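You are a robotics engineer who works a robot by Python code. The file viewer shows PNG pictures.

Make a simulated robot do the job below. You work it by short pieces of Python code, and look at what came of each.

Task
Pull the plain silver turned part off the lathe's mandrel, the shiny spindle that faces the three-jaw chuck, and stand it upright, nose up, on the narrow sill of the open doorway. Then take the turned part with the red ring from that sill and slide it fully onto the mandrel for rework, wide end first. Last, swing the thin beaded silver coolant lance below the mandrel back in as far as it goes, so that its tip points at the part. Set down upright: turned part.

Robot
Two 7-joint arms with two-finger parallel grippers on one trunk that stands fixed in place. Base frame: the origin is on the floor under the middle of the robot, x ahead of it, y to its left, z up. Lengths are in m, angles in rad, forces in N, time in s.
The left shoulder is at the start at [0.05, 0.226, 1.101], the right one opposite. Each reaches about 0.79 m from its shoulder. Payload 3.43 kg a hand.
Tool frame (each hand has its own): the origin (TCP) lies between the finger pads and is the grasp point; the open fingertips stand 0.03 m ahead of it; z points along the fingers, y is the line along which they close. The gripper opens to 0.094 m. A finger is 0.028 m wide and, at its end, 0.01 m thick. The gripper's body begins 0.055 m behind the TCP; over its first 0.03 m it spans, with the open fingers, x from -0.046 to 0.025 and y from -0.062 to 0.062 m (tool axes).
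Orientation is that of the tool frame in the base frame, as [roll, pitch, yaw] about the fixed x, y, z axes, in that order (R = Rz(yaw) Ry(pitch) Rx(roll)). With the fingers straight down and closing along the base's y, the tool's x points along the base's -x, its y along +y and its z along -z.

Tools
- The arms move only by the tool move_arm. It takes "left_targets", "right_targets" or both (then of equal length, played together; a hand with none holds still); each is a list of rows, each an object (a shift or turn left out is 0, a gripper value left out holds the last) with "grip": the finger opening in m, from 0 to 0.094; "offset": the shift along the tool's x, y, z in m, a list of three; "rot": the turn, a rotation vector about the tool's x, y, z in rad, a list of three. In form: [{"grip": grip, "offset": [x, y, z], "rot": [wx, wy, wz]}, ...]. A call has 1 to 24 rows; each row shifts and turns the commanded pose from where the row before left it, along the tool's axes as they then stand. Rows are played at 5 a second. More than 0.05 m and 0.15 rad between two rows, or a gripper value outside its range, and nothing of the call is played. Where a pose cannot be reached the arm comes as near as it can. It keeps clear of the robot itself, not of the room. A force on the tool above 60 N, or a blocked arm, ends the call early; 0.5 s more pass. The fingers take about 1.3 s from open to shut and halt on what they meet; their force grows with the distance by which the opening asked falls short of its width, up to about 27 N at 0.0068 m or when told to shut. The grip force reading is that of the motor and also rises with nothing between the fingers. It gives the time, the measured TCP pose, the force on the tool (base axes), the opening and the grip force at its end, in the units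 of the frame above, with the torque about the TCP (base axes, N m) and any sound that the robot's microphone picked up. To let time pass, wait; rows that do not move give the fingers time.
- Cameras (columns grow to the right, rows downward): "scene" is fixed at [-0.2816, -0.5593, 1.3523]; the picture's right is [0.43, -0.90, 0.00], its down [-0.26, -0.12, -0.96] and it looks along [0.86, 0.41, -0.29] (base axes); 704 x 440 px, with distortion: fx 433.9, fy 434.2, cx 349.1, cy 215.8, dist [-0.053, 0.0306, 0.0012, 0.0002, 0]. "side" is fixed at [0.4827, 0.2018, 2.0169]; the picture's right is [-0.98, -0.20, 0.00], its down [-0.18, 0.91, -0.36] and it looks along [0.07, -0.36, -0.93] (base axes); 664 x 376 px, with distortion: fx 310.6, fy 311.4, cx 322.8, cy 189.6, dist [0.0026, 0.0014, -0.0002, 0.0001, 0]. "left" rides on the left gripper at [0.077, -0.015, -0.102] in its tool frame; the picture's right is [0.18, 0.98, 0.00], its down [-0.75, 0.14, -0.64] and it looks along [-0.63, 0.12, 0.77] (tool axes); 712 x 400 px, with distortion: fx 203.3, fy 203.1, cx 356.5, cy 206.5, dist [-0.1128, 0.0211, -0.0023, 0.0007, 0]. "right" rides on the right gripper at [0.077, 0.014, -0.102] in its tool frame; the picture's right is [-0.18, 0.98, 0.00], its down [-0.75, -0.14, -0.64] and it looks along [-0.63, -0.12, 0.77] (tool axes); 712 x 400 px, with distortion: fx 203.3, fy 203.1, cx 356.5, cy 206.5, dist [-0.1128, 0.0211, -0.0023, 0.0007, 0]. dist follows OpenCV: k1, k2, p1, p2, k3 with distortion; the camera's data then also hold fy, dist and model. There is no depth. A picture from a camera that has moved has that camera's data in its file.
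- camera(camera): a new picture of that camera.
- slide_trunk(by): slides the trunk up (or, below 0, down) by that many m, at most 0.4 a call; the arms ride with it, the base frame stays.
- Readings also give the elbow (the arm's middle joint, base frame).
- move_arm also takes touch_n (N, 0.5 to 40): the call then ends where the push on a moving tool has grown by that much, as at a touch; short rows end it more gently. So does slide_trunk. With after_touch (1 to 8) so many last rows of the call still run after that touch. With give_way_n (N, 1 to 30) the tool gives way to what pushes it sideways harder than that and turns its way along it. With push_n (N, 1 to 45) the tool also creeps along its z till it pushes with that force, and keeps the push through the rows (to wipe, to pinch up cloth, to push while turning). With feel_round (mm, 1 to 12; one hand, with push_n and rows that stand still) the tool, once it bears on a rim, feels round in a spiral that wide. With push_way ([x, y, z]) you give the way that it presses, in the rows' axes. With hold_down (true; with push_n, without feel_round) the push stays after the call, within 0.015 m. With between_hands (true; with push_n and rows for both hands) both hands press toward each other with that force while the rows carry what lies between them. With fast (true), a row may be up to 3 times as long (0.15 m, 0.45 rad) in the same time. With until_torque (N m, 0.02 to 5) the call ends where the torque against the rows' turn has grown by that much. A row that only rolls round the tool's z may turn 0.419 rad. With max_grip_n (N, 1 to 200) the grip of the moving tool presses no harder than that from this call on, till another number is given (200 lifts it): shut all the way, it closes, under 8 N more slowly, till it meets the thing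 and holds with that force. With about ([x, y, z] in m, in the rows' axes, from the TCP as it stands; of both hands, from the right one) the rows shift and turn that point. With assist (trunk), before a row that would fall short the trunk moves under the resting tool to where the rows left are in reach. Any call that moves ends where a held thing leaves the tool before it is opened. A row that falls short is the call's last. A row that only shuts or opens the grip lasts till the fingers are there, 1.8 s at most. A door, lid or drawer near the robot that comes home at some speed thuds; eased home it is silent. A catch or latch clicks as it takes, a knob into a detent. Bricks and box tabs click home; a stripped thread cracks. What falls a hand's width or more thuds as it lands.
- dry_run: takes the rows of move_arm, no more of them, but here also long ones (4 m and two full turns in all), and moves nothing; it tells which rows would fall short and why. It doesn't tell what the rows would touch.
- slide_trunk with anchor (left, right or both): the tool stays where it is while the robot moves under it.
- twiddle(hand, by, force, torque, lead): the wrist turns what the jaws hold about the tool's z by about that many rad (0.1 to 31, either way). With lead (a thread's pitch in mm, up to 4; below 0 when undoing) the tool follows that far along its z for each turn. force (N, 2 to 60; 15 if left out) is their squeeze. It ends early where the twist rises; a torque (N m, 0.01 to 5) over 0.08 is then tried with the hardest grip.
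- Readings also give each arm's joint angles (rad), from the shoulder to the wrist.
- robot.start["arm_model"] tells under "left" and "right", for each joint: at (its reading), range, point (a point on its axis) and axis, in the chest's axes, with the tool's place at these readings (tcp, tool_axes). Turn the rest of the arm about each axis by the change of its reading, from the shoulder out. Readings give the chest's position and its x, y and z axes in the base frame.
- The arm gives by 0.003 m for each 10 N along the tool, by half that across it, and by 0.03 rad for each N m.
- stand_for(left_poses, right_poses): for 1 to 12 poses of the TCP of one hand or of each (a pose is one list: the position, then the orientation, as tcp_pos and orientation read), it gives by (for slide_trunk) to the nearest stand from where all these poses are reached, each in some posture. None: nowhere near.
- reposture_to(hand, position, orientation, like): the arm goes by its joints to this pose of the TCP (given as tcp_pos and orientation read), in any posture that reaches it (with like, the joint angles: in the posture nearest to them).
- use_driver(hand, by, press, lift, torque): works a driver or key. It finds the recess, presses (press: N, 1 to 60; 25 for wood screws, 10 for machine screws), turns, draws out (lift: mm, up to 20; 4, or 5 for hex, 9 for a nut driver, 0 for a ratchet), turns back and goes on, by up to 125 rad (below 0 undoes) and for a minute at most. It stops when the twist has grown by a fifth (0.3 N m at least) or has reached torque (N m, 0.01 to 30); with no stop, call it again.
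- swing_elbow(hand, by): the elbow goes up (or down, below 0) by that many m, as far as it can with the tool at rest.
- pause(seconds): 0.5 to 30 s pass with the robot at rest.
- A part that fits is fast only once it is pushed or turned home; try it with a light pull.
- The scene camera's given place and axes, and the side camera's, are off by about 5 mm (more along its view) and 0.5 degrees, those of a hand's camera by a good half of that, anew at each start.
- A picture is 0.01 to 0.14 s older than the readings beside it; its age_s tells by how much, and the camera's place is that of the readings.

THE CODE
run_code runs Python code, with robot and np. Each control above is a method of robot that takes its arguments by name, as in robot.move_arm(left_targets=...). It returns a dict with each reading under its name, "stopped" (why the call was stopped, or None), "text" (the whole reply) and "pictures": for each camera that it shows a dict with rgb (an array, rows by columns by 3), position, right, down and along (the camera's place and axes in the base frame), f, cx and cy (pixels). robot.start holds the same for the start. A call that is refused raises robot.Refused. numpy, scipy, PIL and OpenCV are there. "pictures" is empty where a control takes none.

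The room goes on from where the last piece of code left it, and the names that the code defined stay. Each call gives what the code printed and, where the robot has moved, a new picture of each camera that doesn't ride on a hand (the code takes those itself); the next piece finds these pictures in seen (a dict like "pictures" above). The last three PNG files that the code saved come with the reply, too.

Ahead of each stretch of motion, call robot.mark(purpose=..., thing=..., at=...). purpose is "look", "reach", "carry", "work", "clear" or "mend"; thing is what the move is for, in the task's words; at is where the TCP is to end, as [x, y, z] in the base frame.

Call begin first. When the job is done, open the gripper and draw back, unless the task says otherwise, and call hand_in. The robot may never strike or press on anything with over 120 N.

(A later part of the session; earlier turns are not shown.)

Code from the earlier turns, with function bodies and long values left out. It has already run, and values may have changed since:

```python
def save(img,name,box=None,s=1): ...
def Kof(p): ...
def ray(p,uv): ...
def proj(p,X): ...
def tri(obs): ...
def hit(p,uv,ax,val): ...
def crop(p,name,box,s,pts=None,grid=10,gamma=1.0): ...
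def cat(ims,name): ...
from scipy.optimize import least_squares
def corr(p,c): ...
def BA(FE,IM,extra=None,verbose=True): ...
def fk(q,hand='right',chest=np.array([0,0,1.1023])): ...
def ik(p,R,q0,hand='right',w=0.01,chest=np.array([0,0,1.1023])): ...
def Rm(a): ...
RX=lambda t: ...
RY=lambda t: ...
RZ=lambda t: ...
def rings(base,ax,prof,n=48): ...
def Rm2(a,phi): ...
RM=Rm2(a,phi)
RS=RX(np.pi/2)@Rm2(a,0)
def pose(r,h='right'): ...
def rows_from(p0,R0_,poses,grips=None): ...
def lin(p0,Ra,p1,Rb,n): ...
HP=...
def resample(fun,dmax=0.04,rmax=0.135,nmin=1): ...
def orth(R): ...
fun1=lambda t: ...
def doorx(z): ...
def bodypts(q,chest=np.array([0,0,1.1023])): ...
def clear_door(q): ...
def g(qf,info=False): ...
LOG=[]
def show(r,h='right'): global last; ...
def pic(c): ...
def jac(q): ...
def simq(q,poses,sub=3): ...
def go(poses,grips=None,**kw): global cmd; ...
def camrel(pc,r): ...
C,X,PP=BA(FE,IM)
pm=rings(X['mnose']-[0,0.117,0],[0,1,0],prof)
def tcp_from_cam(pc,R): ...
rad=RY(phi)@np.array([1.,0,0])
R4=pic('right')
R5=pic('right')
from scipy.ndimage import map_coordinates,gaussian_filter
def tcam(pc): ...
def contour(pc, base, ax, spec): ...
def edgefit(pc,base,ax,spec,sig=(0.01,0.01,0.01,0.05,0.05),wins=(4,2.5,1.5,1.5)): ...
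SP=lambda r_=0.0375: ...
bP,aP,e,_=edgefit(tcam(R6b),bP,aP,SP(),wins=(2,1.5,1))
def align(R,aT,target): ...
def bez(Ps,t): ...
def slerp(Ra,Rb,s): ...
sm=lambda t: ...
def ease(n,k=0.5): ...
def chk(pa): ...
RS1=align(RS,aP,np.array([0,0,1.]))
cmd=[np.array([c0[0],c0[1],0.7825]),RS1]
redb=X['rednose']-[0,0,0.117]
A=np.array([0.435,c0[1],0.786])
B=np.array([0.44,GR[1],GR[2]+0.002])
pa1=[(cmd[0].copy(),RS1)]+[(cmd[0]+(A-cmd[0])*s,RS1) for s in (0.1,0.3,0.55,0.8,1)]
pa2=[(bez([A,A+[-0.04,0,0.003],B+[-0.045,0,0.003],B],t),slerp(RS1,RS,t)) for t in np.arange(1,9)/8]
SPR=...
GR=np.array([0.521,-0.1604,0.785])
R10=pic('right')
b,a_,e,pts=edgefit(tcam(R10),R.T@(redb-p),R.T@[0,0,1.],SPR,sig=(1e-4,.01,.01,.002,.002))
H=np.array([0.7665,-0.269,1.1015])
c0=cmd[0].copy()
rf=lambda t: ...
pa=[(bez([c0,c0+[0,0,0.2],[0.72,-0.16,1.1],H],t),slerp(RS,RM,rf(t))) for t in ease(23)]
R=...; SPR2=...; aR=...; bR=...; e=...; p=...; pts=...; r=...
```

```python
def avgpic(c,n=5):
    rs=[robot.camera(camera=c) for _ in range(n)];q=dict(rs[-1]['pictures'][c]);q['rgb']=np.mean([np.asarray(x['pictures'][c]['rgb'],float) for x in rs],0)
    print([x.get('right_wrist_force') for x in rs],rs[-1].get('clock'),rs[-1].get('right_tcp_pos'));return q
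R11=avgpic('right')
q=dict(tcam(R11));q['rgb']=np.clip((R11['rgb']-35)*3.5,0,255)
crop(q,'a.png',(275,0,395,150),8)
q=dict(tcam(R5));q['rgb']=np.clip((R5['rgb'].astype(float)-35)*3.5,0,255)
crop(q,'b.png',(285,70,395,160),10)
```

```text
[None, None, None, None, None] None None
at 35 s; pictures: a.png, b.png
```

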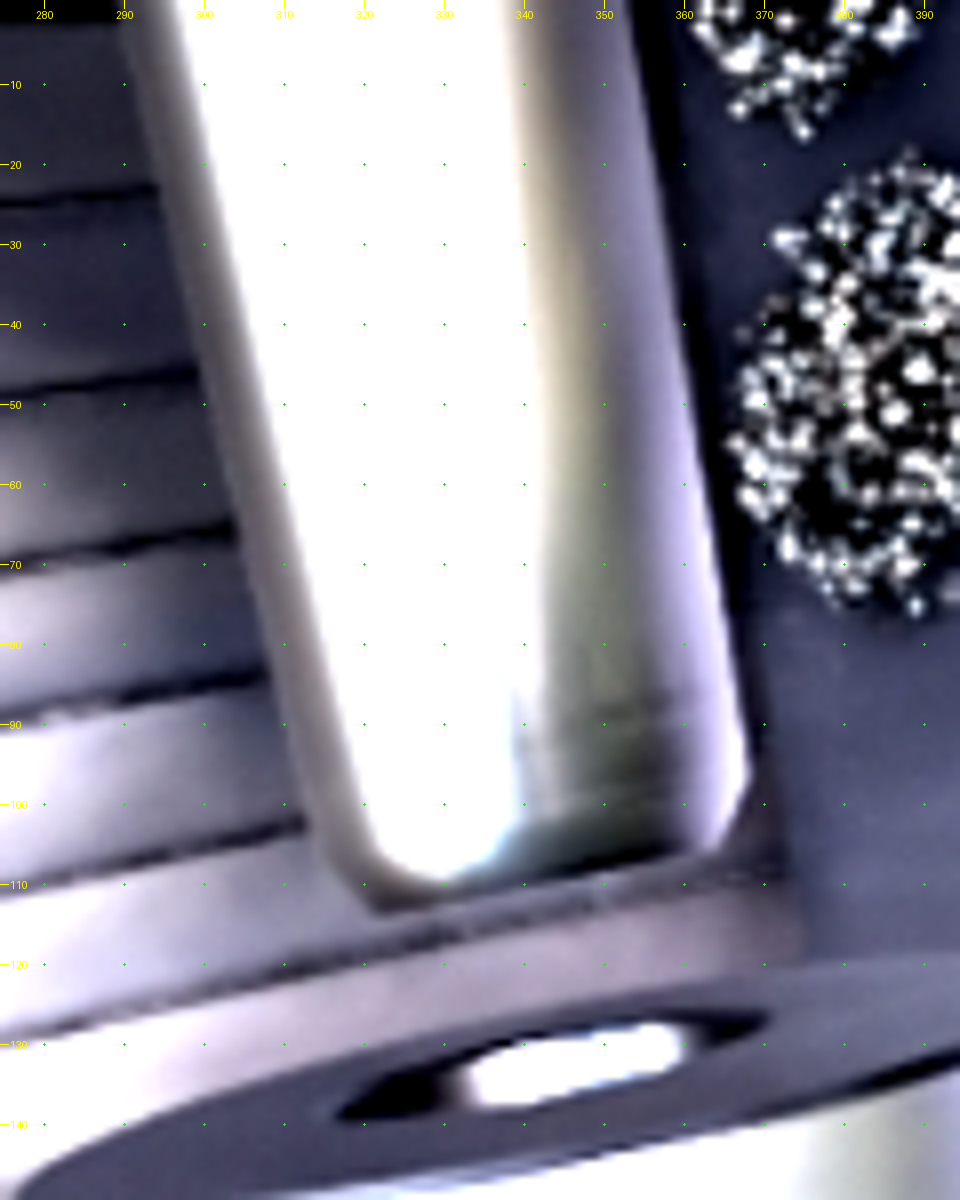

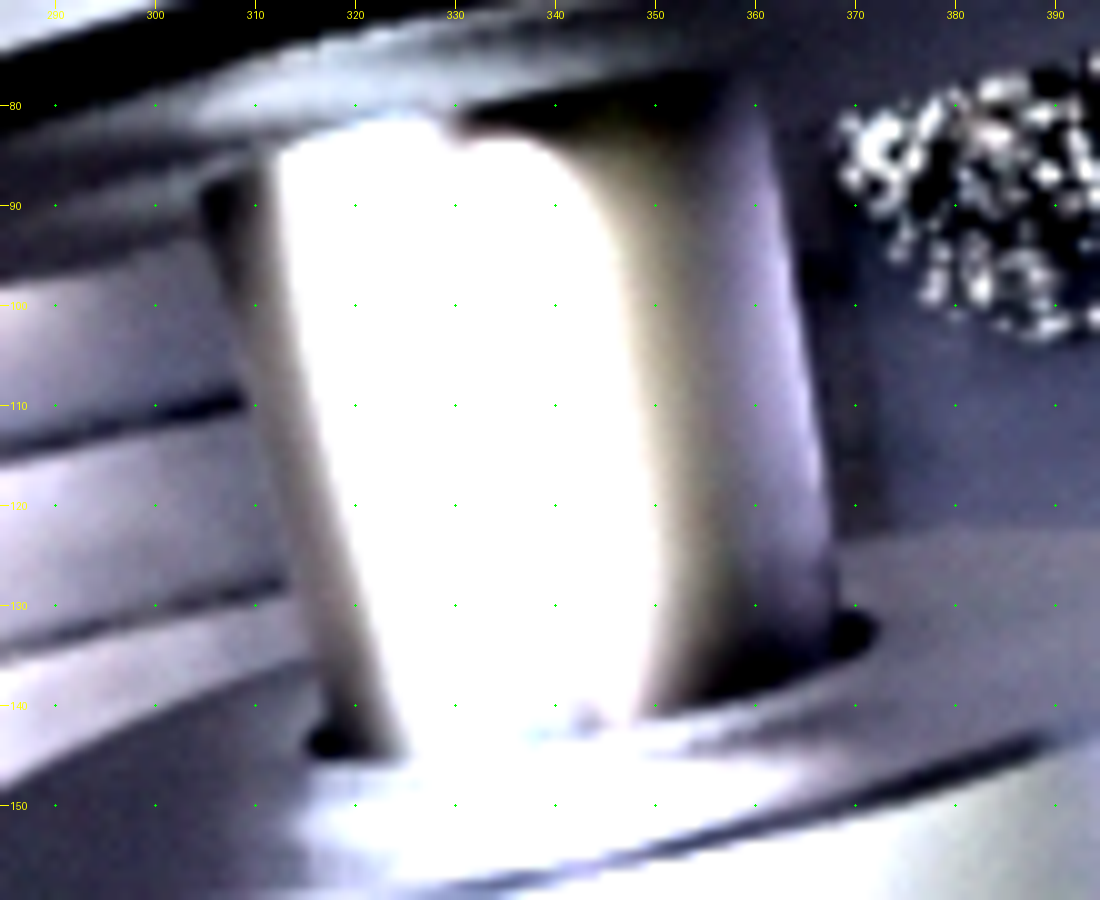

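```python
def sub_edge(img,pts,w=1.6):
    g_=gaussian_filter(np.asarray(img,float).mean(2),(1.0,0.4));o=[]
    for u,v in pts:
        ss=np.arange(-w-.5,w+.51,0.1);pr=map_coordinates(g_,[np.full_like(ss,v),u+ss],order=3);o.append((u+ss[5:-5][np.abs(pr[10:]-pr[:-10]).argmax()],v))
    return o
def cylfit(pc,pts,b0,ax,r_):
    e1=np.array([0,1.,0]);e1=e1-ax*(e1@ax);e1/=np.linalg.norm(e1);e2=np.cross(e1,ax)
    if e2[2]<0:e2=-e2
    def f(x):
        c=b0+e1*x[0]+e2*x[1];A_=ax+e1*x[2];o=[]
        for uv in pts:
            o_,d=ray(pc,uv);n=np.cross(d,A_);o.append((abs((c-o_)@n)/np.linalg.norm(n)-r_)*1000)
        return o
    s=least_squares(f,[0,0,0],x_scale=1e-3);return s.x,np.std(s.fun)
b5,a5,_,_=edgefit(tcam(R5),bP,aP,SP(),wins=(2,1.5,1))
e5=[(306,93),(309.3,109.6),(313.5,127.8),(315.7,137)]+sub_edge(R5['rgb'],[(362.3,90),(364.3,102),(366.5,116),(367.6,123)])
e11=[(294.5,23),(299.3,46.3),(304,65.7),(308,84),(312.8,102.6)]+sub_edge(R11['rgb'],[(354.3,10),(358,30),(361.3,50),(364.5,70),(367.6,90)])
r5=[x for x in LOG if abs(x['clock']-13.1)<0.06][0];p5,Rr5=pose(r5);p,R=pose(last)
for r_ in (0.0145,0.015,0.0155):
    print(r_,'R5 (tool y, depth, tilt)',cylfit(tcam(R5),e5,b5,Rr5.T@[0,1.,0],r_),'now',cylfit(tcam(R11),e11,bR,R.T@[0,1.,0],r_))
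print('plain base at R5',p5+Rr5@b5,tcp_from_cam(R5,Rr5)+Rr5@b5,'red base now',p+R@bR,tcp_from_cam(R11,R)+R@bR,'axis',R@aR)
```

```text
0.0145 R5 (tool y, depth, tilt) (array([-0.0004,  0.0003, -0.0167]), np.float64(0.10630072000255633)) now (array([0.0024, 0.0005, 0.0009]), np.float64(0.11239306144098421))
0.015 R5 (tool y, depth, tilt) (array([-0.0009,  0.0043, -0.0167]), np.float64(0.10996626207149314)) now (array([0.002 , 0.0046, 0.0009]), np.float64(0.11626868424946284))
0.0155 R5 (tool y, depth, tilt) (array([-0.0014,  0.0083, -0.0167]), np.float64(0.11363180414090024)) now (array([0.0016, 0.0087, 0.0009]), np.float64(0.12014430705747721))
plain base at R5 [ 0.769  -0.359   1.0995] [ 0.7692 -0.3585  1.0987] red base now [ 0.7697 -0.3084  1.1017] [ 0.77   -0.3075  1.1019] axis [-0.0011  1.     -0.0024]
at 35 s; pictures: none, as the robot has not moved
```

```python
c0=cmd[0].copy();dl_=np.array([-0.0008,0,-0.0023])
ds=[0.002,0.005,0.008,0.011,0.014,0.017,0.020,0.024,0.029,0.034,0.039,0.044,0.049,0.054,0.059,0.064,0.069,0.073,0.076,0.0785,0.081,0.083,0.085,0.087]
pa=[(c0+dl_*min(1,d/0.005)+[0,-d,0],RM) for d in ds]
robot.mark(purpose='work',thing='turned part with the red ring',at=(c0+dl_+[0,-0.079,0]).tolist())
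r=go(pa,touch_n=12)
R12=pic('right');p,R=pose(r);print('base',p+R@bR)
cat([crop(R12,None,(255,60,435,260),4,grid=20,gamma=0.7),crop(R4,None,(255,60,435,260),4,grid=20,gamma=0.7)],'a.png')
```

```text
stopped None t 39.8 p [0.7659, -0.3497, 1.0991] o [-2.0, -0.081, -1.761] F [1.6, 9.9, -15.0] T [-0.01, 0.04, -0.23] w 0.0793 gf 25.8
  q [1.527, 0.55, -1.117, 0.881, 0.651, -0.878, -1.021] elbow [0.3178, -0.3668, 1.0953] chest [0.0013, -0.0006, 1.1006]
  > right joints allow a turn about the tool's z of: [5.061, -2.094]
  err [ 0.0002  0.0063 -0.0001] [ 0.0071 -0.0001 -0.    ]
base [ 0.7694 -0.3881  1.0993]
at 40 s; pictures: scene, side, a.png
```

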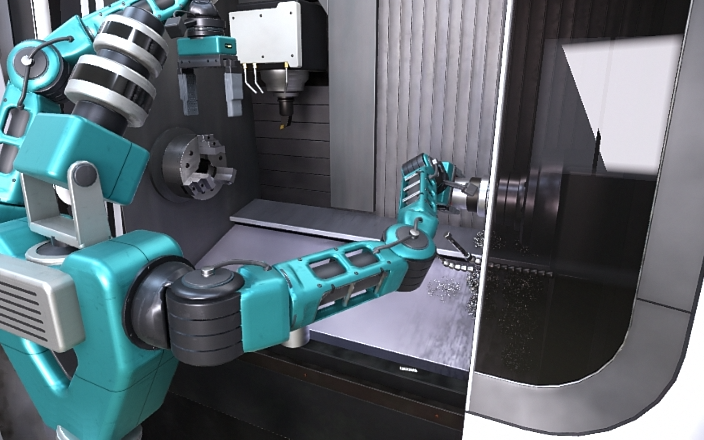

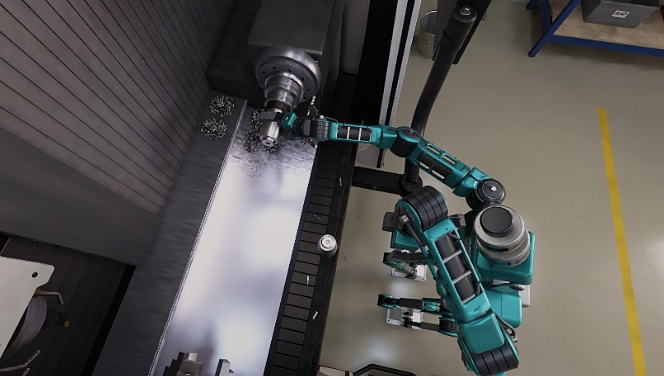

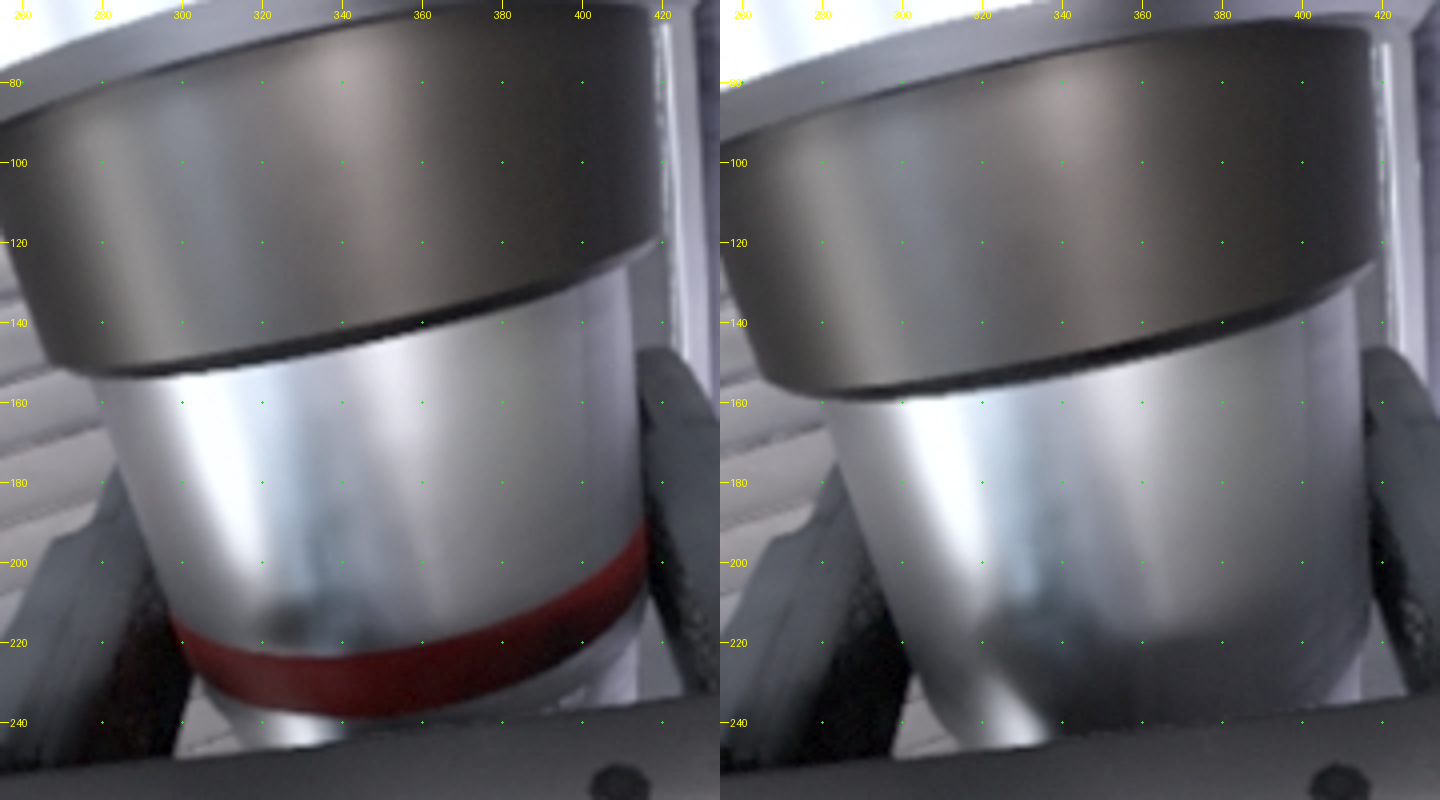

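```python
D12=corr(avgpic('side'),C['side'])
cat([crop(PP['D'],None,(250,120,290,155),16,pm[-48:]),crop(D12,None,(250,120,290,155),16,pm[-48:])],'a.png')
R12=avgpic('right')
ringspec=lambda h0,h1:[('side',0.0375,0.008,0.032,15),('ring',0.0378,h0,-65,65,20),('ring',0.0378,h1,-65,65,20)]
best=None
for h0 in np.arange(0.032,0.042,0.0005):
    uv=contour(tcam(R11),bR,aR,[('ring',0.0378,h0,0,1,2)])[1][0];print(round(h0,4),uv.round(1),end='; ')
for pc in (R11,R12):
    b,a_,e,pts=edgefit(tcam(pc),bR,aR,ringspec(0.037,0.047),wins=(4,2,1.5,1));print('\n',RM@b,RM@a_,e)
pts=contour(tcam(R12),bR,aR,SPR2[:2])[0]
crop(tcam(R12),'b.png',(255,100,435,250),7,pts,grid=20,gamma=0.6)
```

```text
[None, None, None, None, None] None None
[None, None, None, None, None] None None
0.032 [359.  213.8]; 0.0325 [359.2 214.7]; 0.033 [359.4 215.7]; 0.0335 [359.6 216.6]; 0.034 [359.7 217.5]; 0.0345 [359.9 218.4]; 0.035 [360.1 219.3]; 0.0355 [360.3 220.3]; 0.036 [360.5 221.2]; 0.0365 [360.7 222.1]; 0.037 [360.9 223. ]; 0.0375 [361.  223.8]; 0.038 [361.2 224.7]; 0.0385 [361.4 225.6]; 0.039 [361.6 226.5]; 0.0395 [361.8 227.4]; 0.04 [361.9 228.2]; 0.0405 [362.1 229.1]; 0.041 [362.3 229.9]; 0.0415 [362.5 230.8]; 0.042 [362.6 231.6]; 
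 [ 0.0031 -0.04    0.0005] [0.013  0.9999 0.0077] 0.22839460474283554

 [ 0.0038 -0.0399  0.0004] [ 0.015   0.9999 -0.0026] 0.2367014644176548
at 40 s; pictures: a.png, b.png
```

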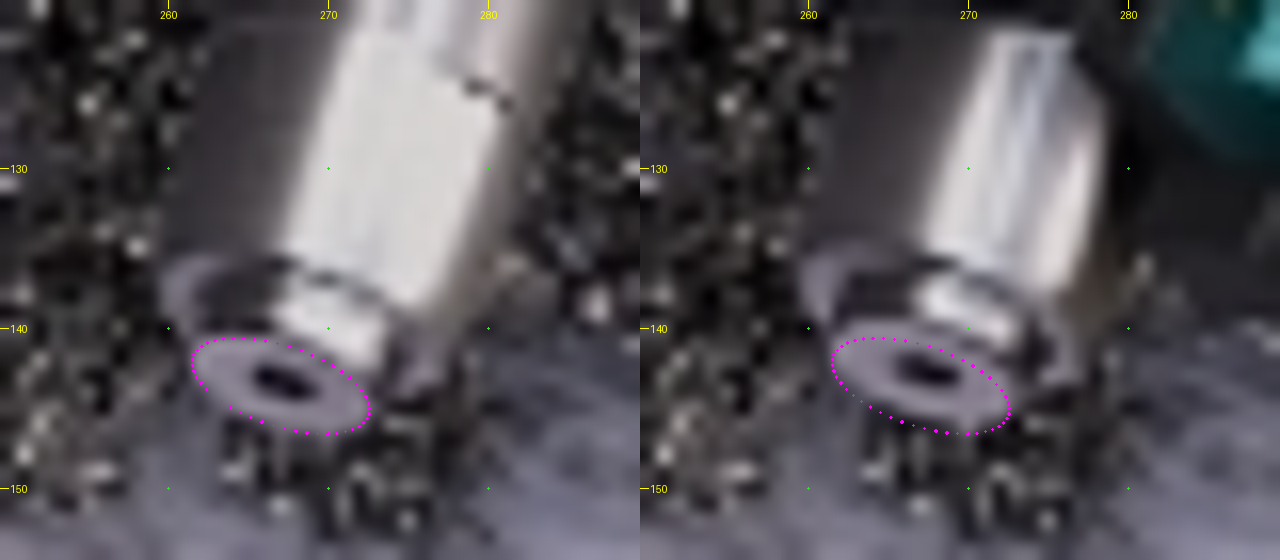

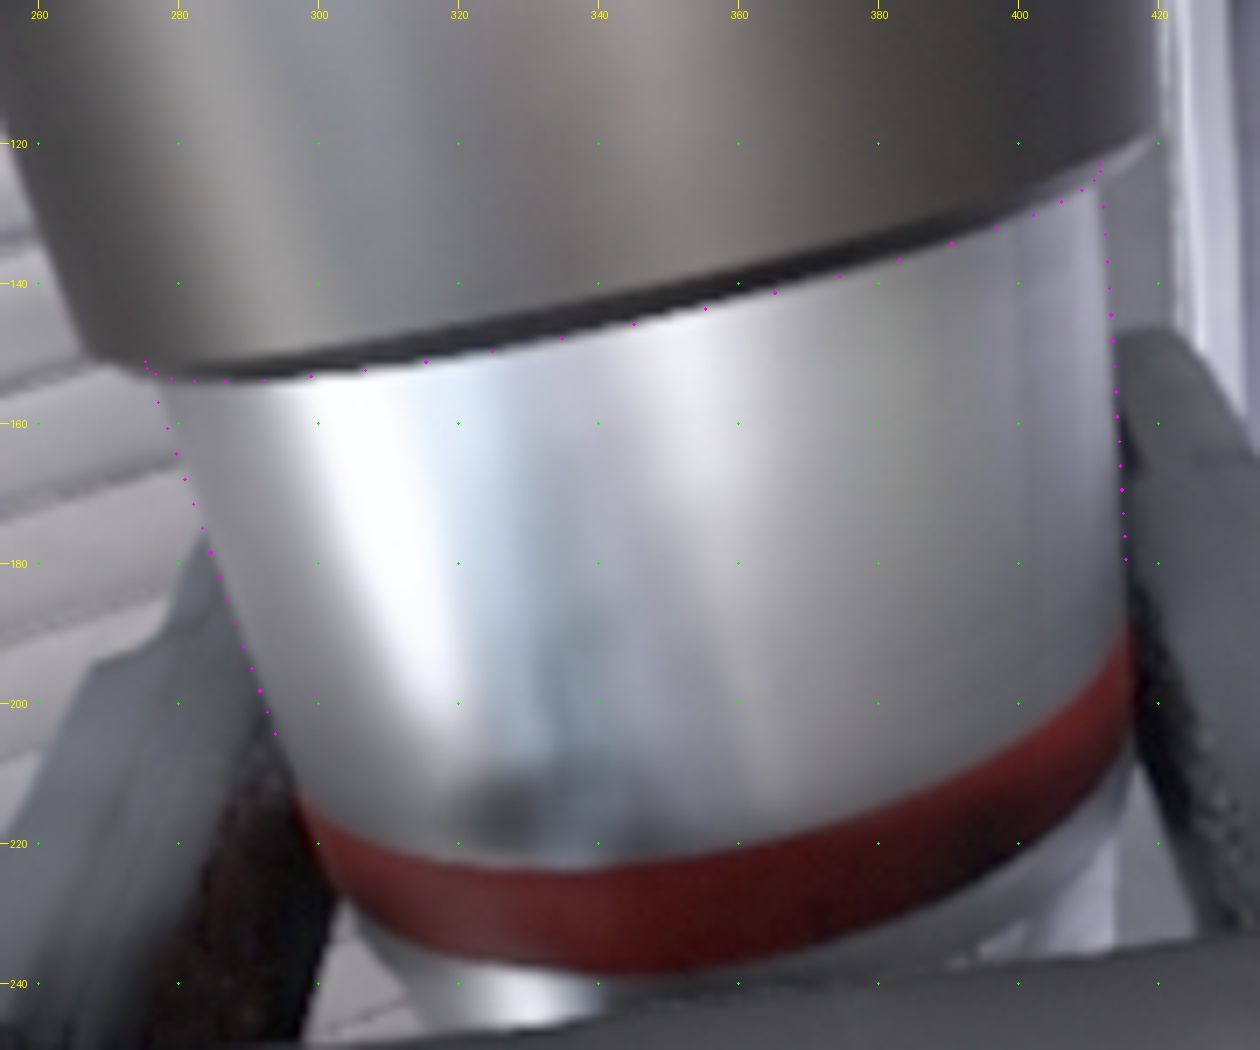

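```python
c0=cmd[0].copy()
robot.mark(purpose='work',thing='turned part with the red ring',at=(c0+[0,0.003,-0.005]).tolist())
r=go([(c0+[0,0.001,-0.0025],RM),(c0+[0,0.003,-0.005],RM)])
```

```text
stopped None t 40.5 p [0.7657, -0.35, 1.0995] o [-1.997, -0.082, -1.759] F [2.4, 4.9, -8.6] T [-0.02, 0.04, -0.11] w 0.0793 gf 26.3
  q [1.52, 0.553, -1.115, 0.888, 0.646, -0.873, -1.016] elbow [0.3183, -0.3703, 1.0978] chest [0.0008, -0.0007, 1.1007]
  > right joints allow a turn about the tool's z of: [5.061, -2.269]
  err [0.     0.003  0.0053] [ 0.0056 -0.0028  0.0023]
at 40 s; pictures: scene, side
```

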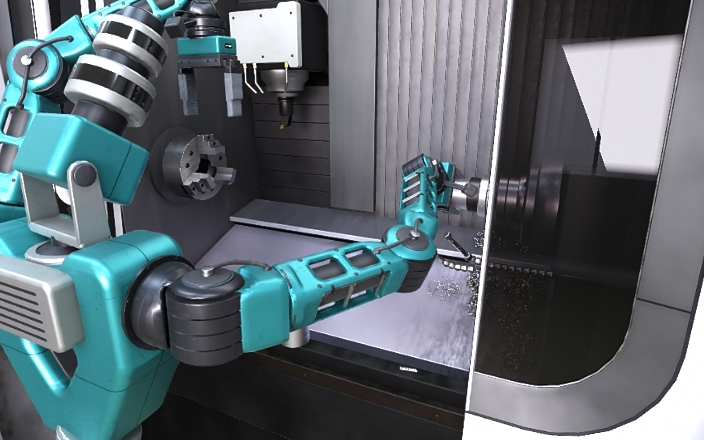

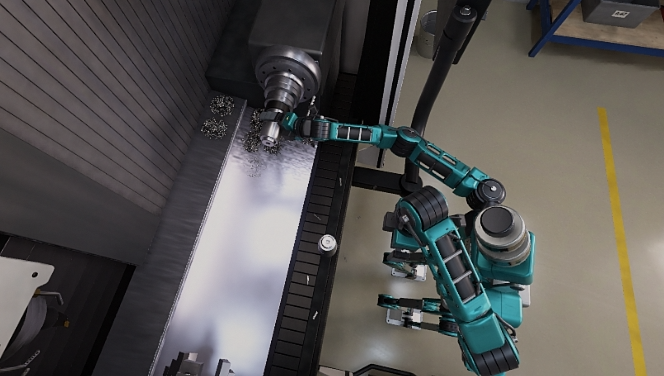

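```python
robot.mark(purpose='clear',thing='turned part with the red ring',at=(cmd[0]-0.12*rad).tolist())
r=go([(cmd[0].copy(),RM)],[0.094])
R13=pic('right')
crop(R13,'a.png',(0,0,712,400),2,grid=50,gamma=0.6)
```

```text
stopped None t 42.9 p [0.7639, -0.3496, 1.0981] o [-1.996, -0.083, -1.758] F [-0.3, 0.6, 0.4] T [0.03, -0.02, 0.0] w 0.0943 gf 0.0
  q [1.518, 0.552, -1.114, 0.885, 0.646, -0.873, -1.019] elbow [0.3183, -0.3703, 1.0978] chest [-0.0, 0.0008, 1.1005]
  > right joints allow a turn about the tool's z of: [5.061, -2.269]
  err [-0.0018  0.0034  0.0039] [ 0.0044 -0.0036  0.0033]
at 43 s; pictures: scene, side, a.png
```

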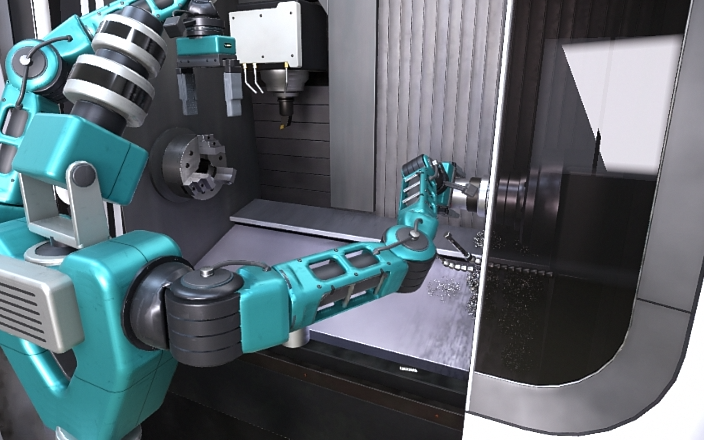

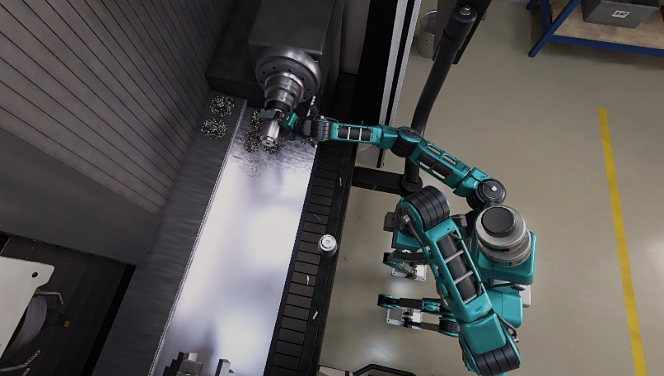

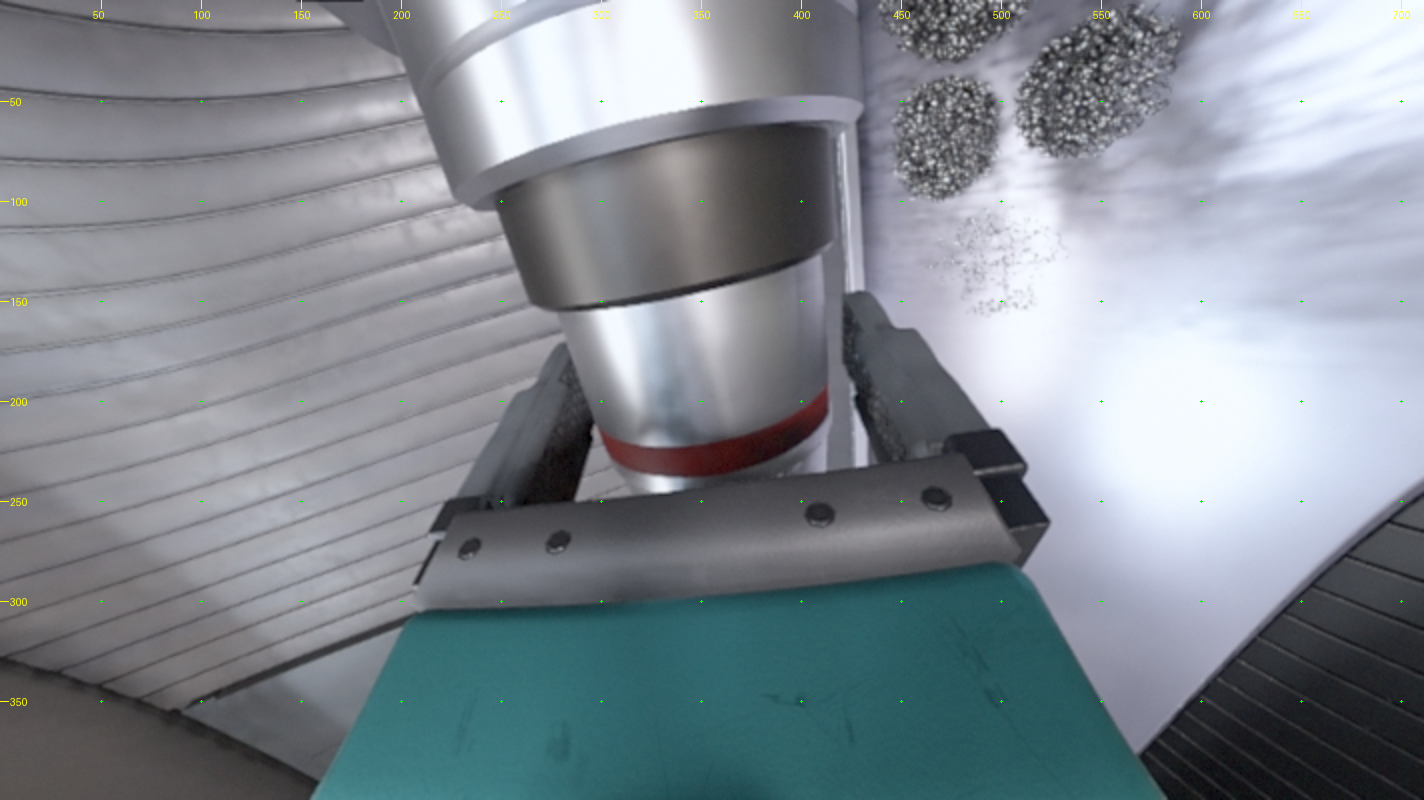

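```python
nb,e=tri([(PP['S'],(467,255)),(PP['R2'],(504.5,22)),(PP['D'],(309,130))]);print('nozzle base',nb,e)
print('rootB',tri([(PP['S'],(472.5,268.5)),(PP['R2'],(520,7))]),'B bead end',tri([(PP['S'],(443,260.5)),(PP['R2'],(525,77))]))
dn=X['tipA']-nb;print(dn,np.linalg.norm(dn));dn/=np.linalg.norm(dn)
hx=[]
for uv in [(501,62.5),(514,62),(519,71),(511,81),(498,82.5),(494.5,73)]:
    o,d=ray(PP['R2'],uv);hx.append(o+d*((X['tipA']-o)@dn)/(d@dn))
hx=np.array(hx);print(hx-hx.mean(0))
# stem: scene bead centres, matched to the side view's centre line
ln_=np.array([(314,96),(312,103),(309.8,110),(307.8,116.5),(306.4,123),(306.5,126.5),(307.5,129)])
for uv in [(549,273.3),(533.5,271),(518,268.8),(504,267),(490.5,264.5),(477.5,260.7),(472,258.8)]:
    c=[tri([(PP['S'],uv),(PP['D'],(np.interp(v,ln_[:,1],ln_[:,0]),v))]) for v in np.arange(95,130,0.25)]
    print(min(c,key=lambda x:x[1][0])[0])
```

```text
nozzle base [ 0.6601 -0.4145  0.9822] [0.0022, 0.0035, 0.0039]
rootB (array([ 0.6621, -0.4275,  0.9514]), [0.0007, 0.0007]) B bead end (array([ 0.6389, -0.3646,  0.9686]), [0.0016, 0.0016])
[-0.0492  0.0431  0.061 ] 0.08945222085918368
[[ 0.0009 -0.0065  0.0053]
 [-0.0049 -0.0055 -0.0001]
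 [-0.006   0.0004 -0.0051]
 [-0.001   0.0061 -0.0051]
 [ 0.0055  0.0061  0.0002]
 [ 0.0056 -0.0005  0.0049]]
[ 0.682  -0.5875  0.9614]
[ 0.683  -0.5556  0.9604]
[ 0.6847 -0.523   0.959 ]
[ 0.686  -0.493   0.9575]
[ 0.6849 -0.463   0.9586]
[ 0.6761 -0.4347  0.9665]
[ 0.6712 -0.423   0.9711]
at 43 s; pictures: none, as the robot has not moved
```

```python
p,R=pose(last);cmd=[(p+tcp_from_cam(R13,R))/2,slerp(RM,R,0.5)]
RL=Rm2(np.radians(25),np.radians(10))
tip0=np.array([0.592,-0.388,1.015]);T0=tip0-0.03*RL[:,2]
c0=cmd[0].copy();A=c0-0.085*rad
pa1=[(c0+(A-c0)*s,cmd[1]) for s in (0.1,0.28,0.52,0.77,1)]
pa2=[(bez([A,A-0.09*rad+[0,0.01,-0.02],[0.52,-0.35,1.09],T0],t),slerp(cmd[1],RL,sm(t))) for t in ease(12,0.3)]
Qx=simq(np.array(last['right_joint angles']),pa1+pa2)
print('door',[round(clear_door(q),3) for q in Qx])
print('tip clr',[round(min(np.linalg.norm(p_+R_@np.array([x_,y_,z_])-X['tipA']) for x_ in(-.014,.014) for y_ in (0.01,w_) for z_ in (-.05,-.01,.03)),3) for (p_,R_),w_ in zip(pa2,np.clip(np.linspace(0.07,-0.02,12),0.01,0.057))])
print('body clr',min(np.linalg.norm(p_+R_@np.array(c)-X[k])-r_ for p_,R_ in pa2 for c,r_ in HP[2:] for k in ('tipA','tipB')))
if chk(pa1+pa2) and min(map(clear_door,Qx))>0.02:
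    robot.mark(purpose='clear',thing='turned part with the red ring',at=A.tolist())
    r=go(pa1);R14=pic('right')
    robot.mark(purpose='reach',thing='coolant lance',at=T0.tolist())
    r=go(pa2,[0.08,0.068,0.056,0.044,0.032,0.02,0.0]+[None]*5)
    R15=pic('right');crop(corr(R15,C['right']),'a.png',(0,0,712,400),2,np.array([X['tipA'],nb,X['tipB']]),grid=50,gamma=0.7)
```

```text
door [np.float64(0.031), np.float64(0.031), np.float64(0.031), np.float64(0.031), np.float64(0.031), np.float64(0.033), np.float64(0.035), np.float64(0.038), np.float64(0.041), np.float64(0.044), np.float64(0.046), np.float64(0.048), np.float64(0.048), np.float64(0.047), np.float64(0.044), np.float64(0.041), np.float64(0.036)]
tip clr [np.float64(0.054), np.float64(0.05), np.float64(0.041), np.float64(0.037), np.float64(0.035), np.float64(0.037), np.float64(0.038), np.float64(0.035), np.float64(0.03), np.float64(0.03), np.float64(0.034), np.float64(0.042)]
body clr 0.06269767925714229
n 17 max 0.02124999999999997 0.04897626799044948
every row is in reach
stopped None t 44.4 p [0.6874, -0.351, 1.131] o [-2.0, -0.088, -1.759] F [-0.5, -0.4, 0.3] T [0.03, 0.03, 0.02] w 0.0943 gf 0.0
  q [1.492, 0.794, -1.07, 1.365, 0.653, -1.119, -0.902] elbow [0.2761, -0.4276, 1.0932] chest [0.0001, 0.0008, 1.1005]
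  > right joints allow a turn about the tool's z of: [5.236, -2.443]
  err [ 0.0008 -0.0011 -0.0035] [-0.002   0.003   0.0003]
stopped None t 47.2 p [0.5665, -0.3786, 1.0159] o [-1.726, -0.08, -2.002] F [-0.2, 0.1, 0.4] T [-0.02, 0.03, 0.0] w 0.0 gf 19.1
  q [1.082, 1.148, -1.175, 1.993, -0.026, -1.255, -0.164] elbow [0.1806, -0.4933, 1.0394] chest [-0.0, 0.0008, 1.1002]
  > right joints allow a turn about the tool's z of: [4.887, -3.142]
  err [ 0.0013 -0.0033 -0.0038] [-0.0073 -0.0002 -0.0005]
at 47 s; pictures: scene, side, a.png
```

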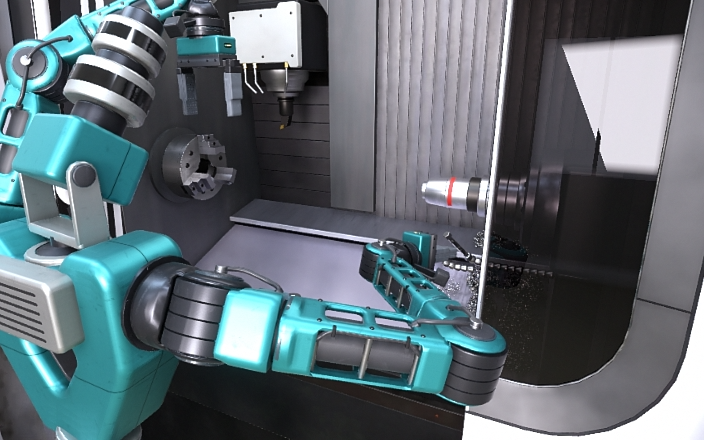

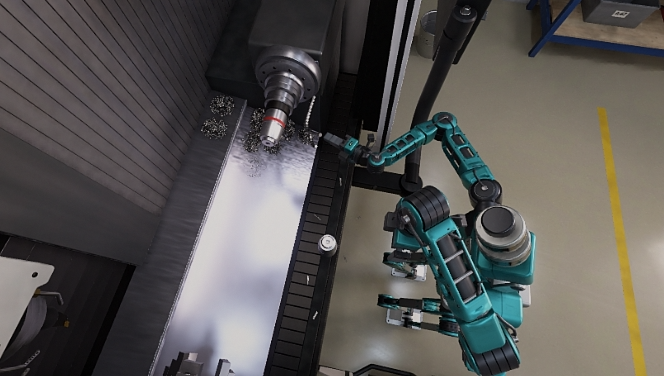

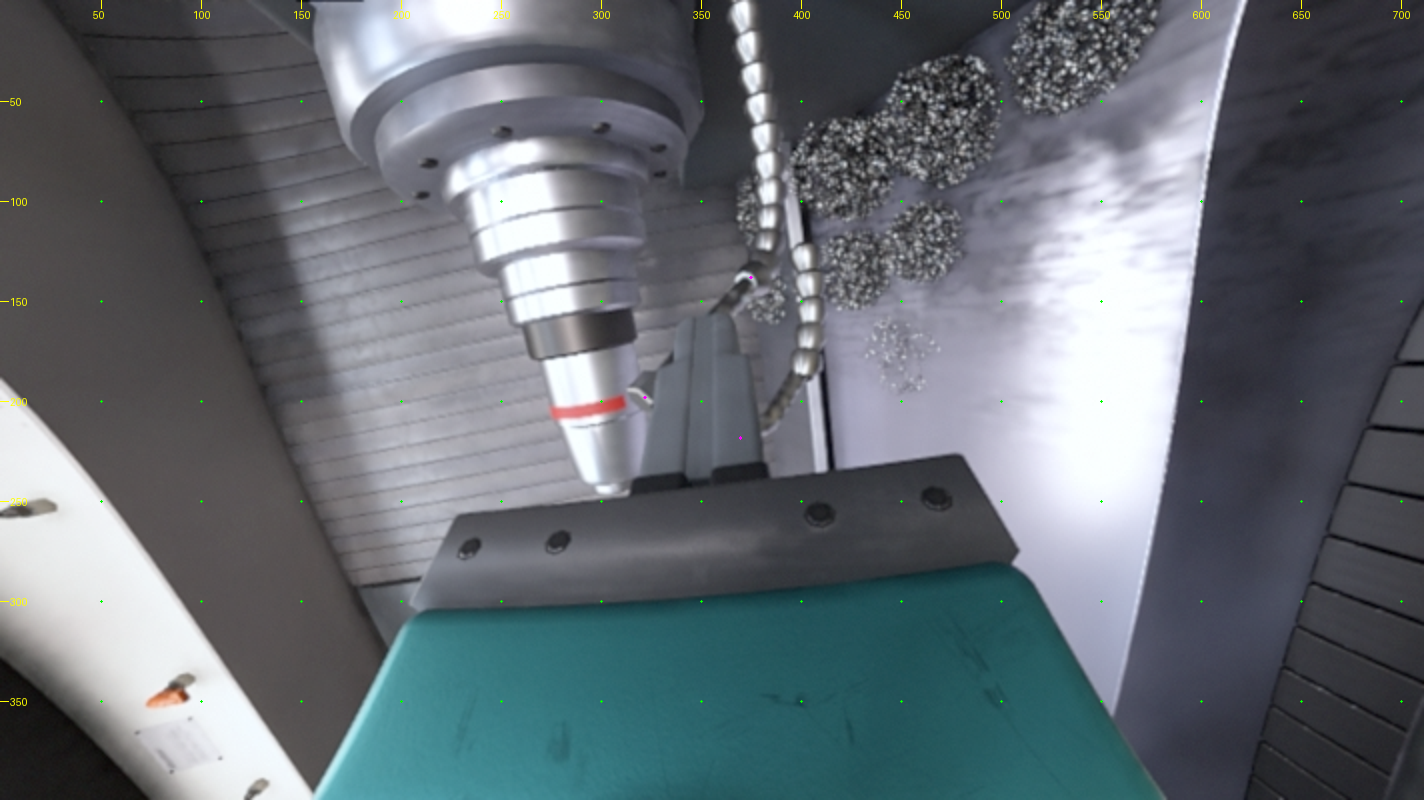

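```python
cmd[0]=cmd[0]+[0.001,-0.0025,-0.0036];c0=cmd[0].copy()
T1=np.array([0.645,-0.388,1.016])-0.03*RL[:,2]
robot.mark(purpose='work',thing='coolant lance',at=T1.tolist())
pa=[(c0+(T1-c0)*np.array([s,min(1,2.5*s),min(1,2.5*s)]),RL) for s in np.arange(1,12)/11]
r=go(pa,touch_n=10)
R16=pic('right');root=X['lroot']
crop(corr(R16,C['right']),'a.png',(200,0,520,260),4,np.array([X['tipA'],nb,X['tipB'],[0.6621,-0.4275,0.9514],[0.6849,-0.463,0.9586]]),grid=20,gamma=0.7)
old=np.array([X['tipA'],nb,X['tipB'],root,[0.686,-0.493,0.9575],[0.6849,-0.463,0.9586]])
D16=corr(pic('side'),C['side']);S16=corr(pic('scene'),C['scene']);L16=corr(pic('left'),C['left'])
cat([crop(D16,None,(275,85,335,160),10,old,gamma=0.6),crop(L16,None,(135,160,225,235),10,old,gamma=0.7)],'b.png')
crop(S16,'c.png',(420,205,560,290),9,old,gamma=0.7)
```

```text
stopped None t 49.9 p [0.6139, -0.3753, 1.0227] o [-1.724, -0.078, -2.005] F [-7.8, 0.7, 1.6] T [-0.03, -0.06, -0.09] w 0.0 gf 18.9
  q [1.147, 1.016, -1.187, 1.791, -0.017, -1.189, -0.213] elbow [0.2116, -0.4761, 1.0372] chest [-0.0016, 0.0001, 1.1012]
  > right joints allow a turn about the tool's z of: [4.887, -3.491]
  err [-0.0043  0.      0.002 ] [-0.0063 -0.0029 -0.0033]
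at 50 s; pictures: scene, side, a.png, b.png, c.png
```

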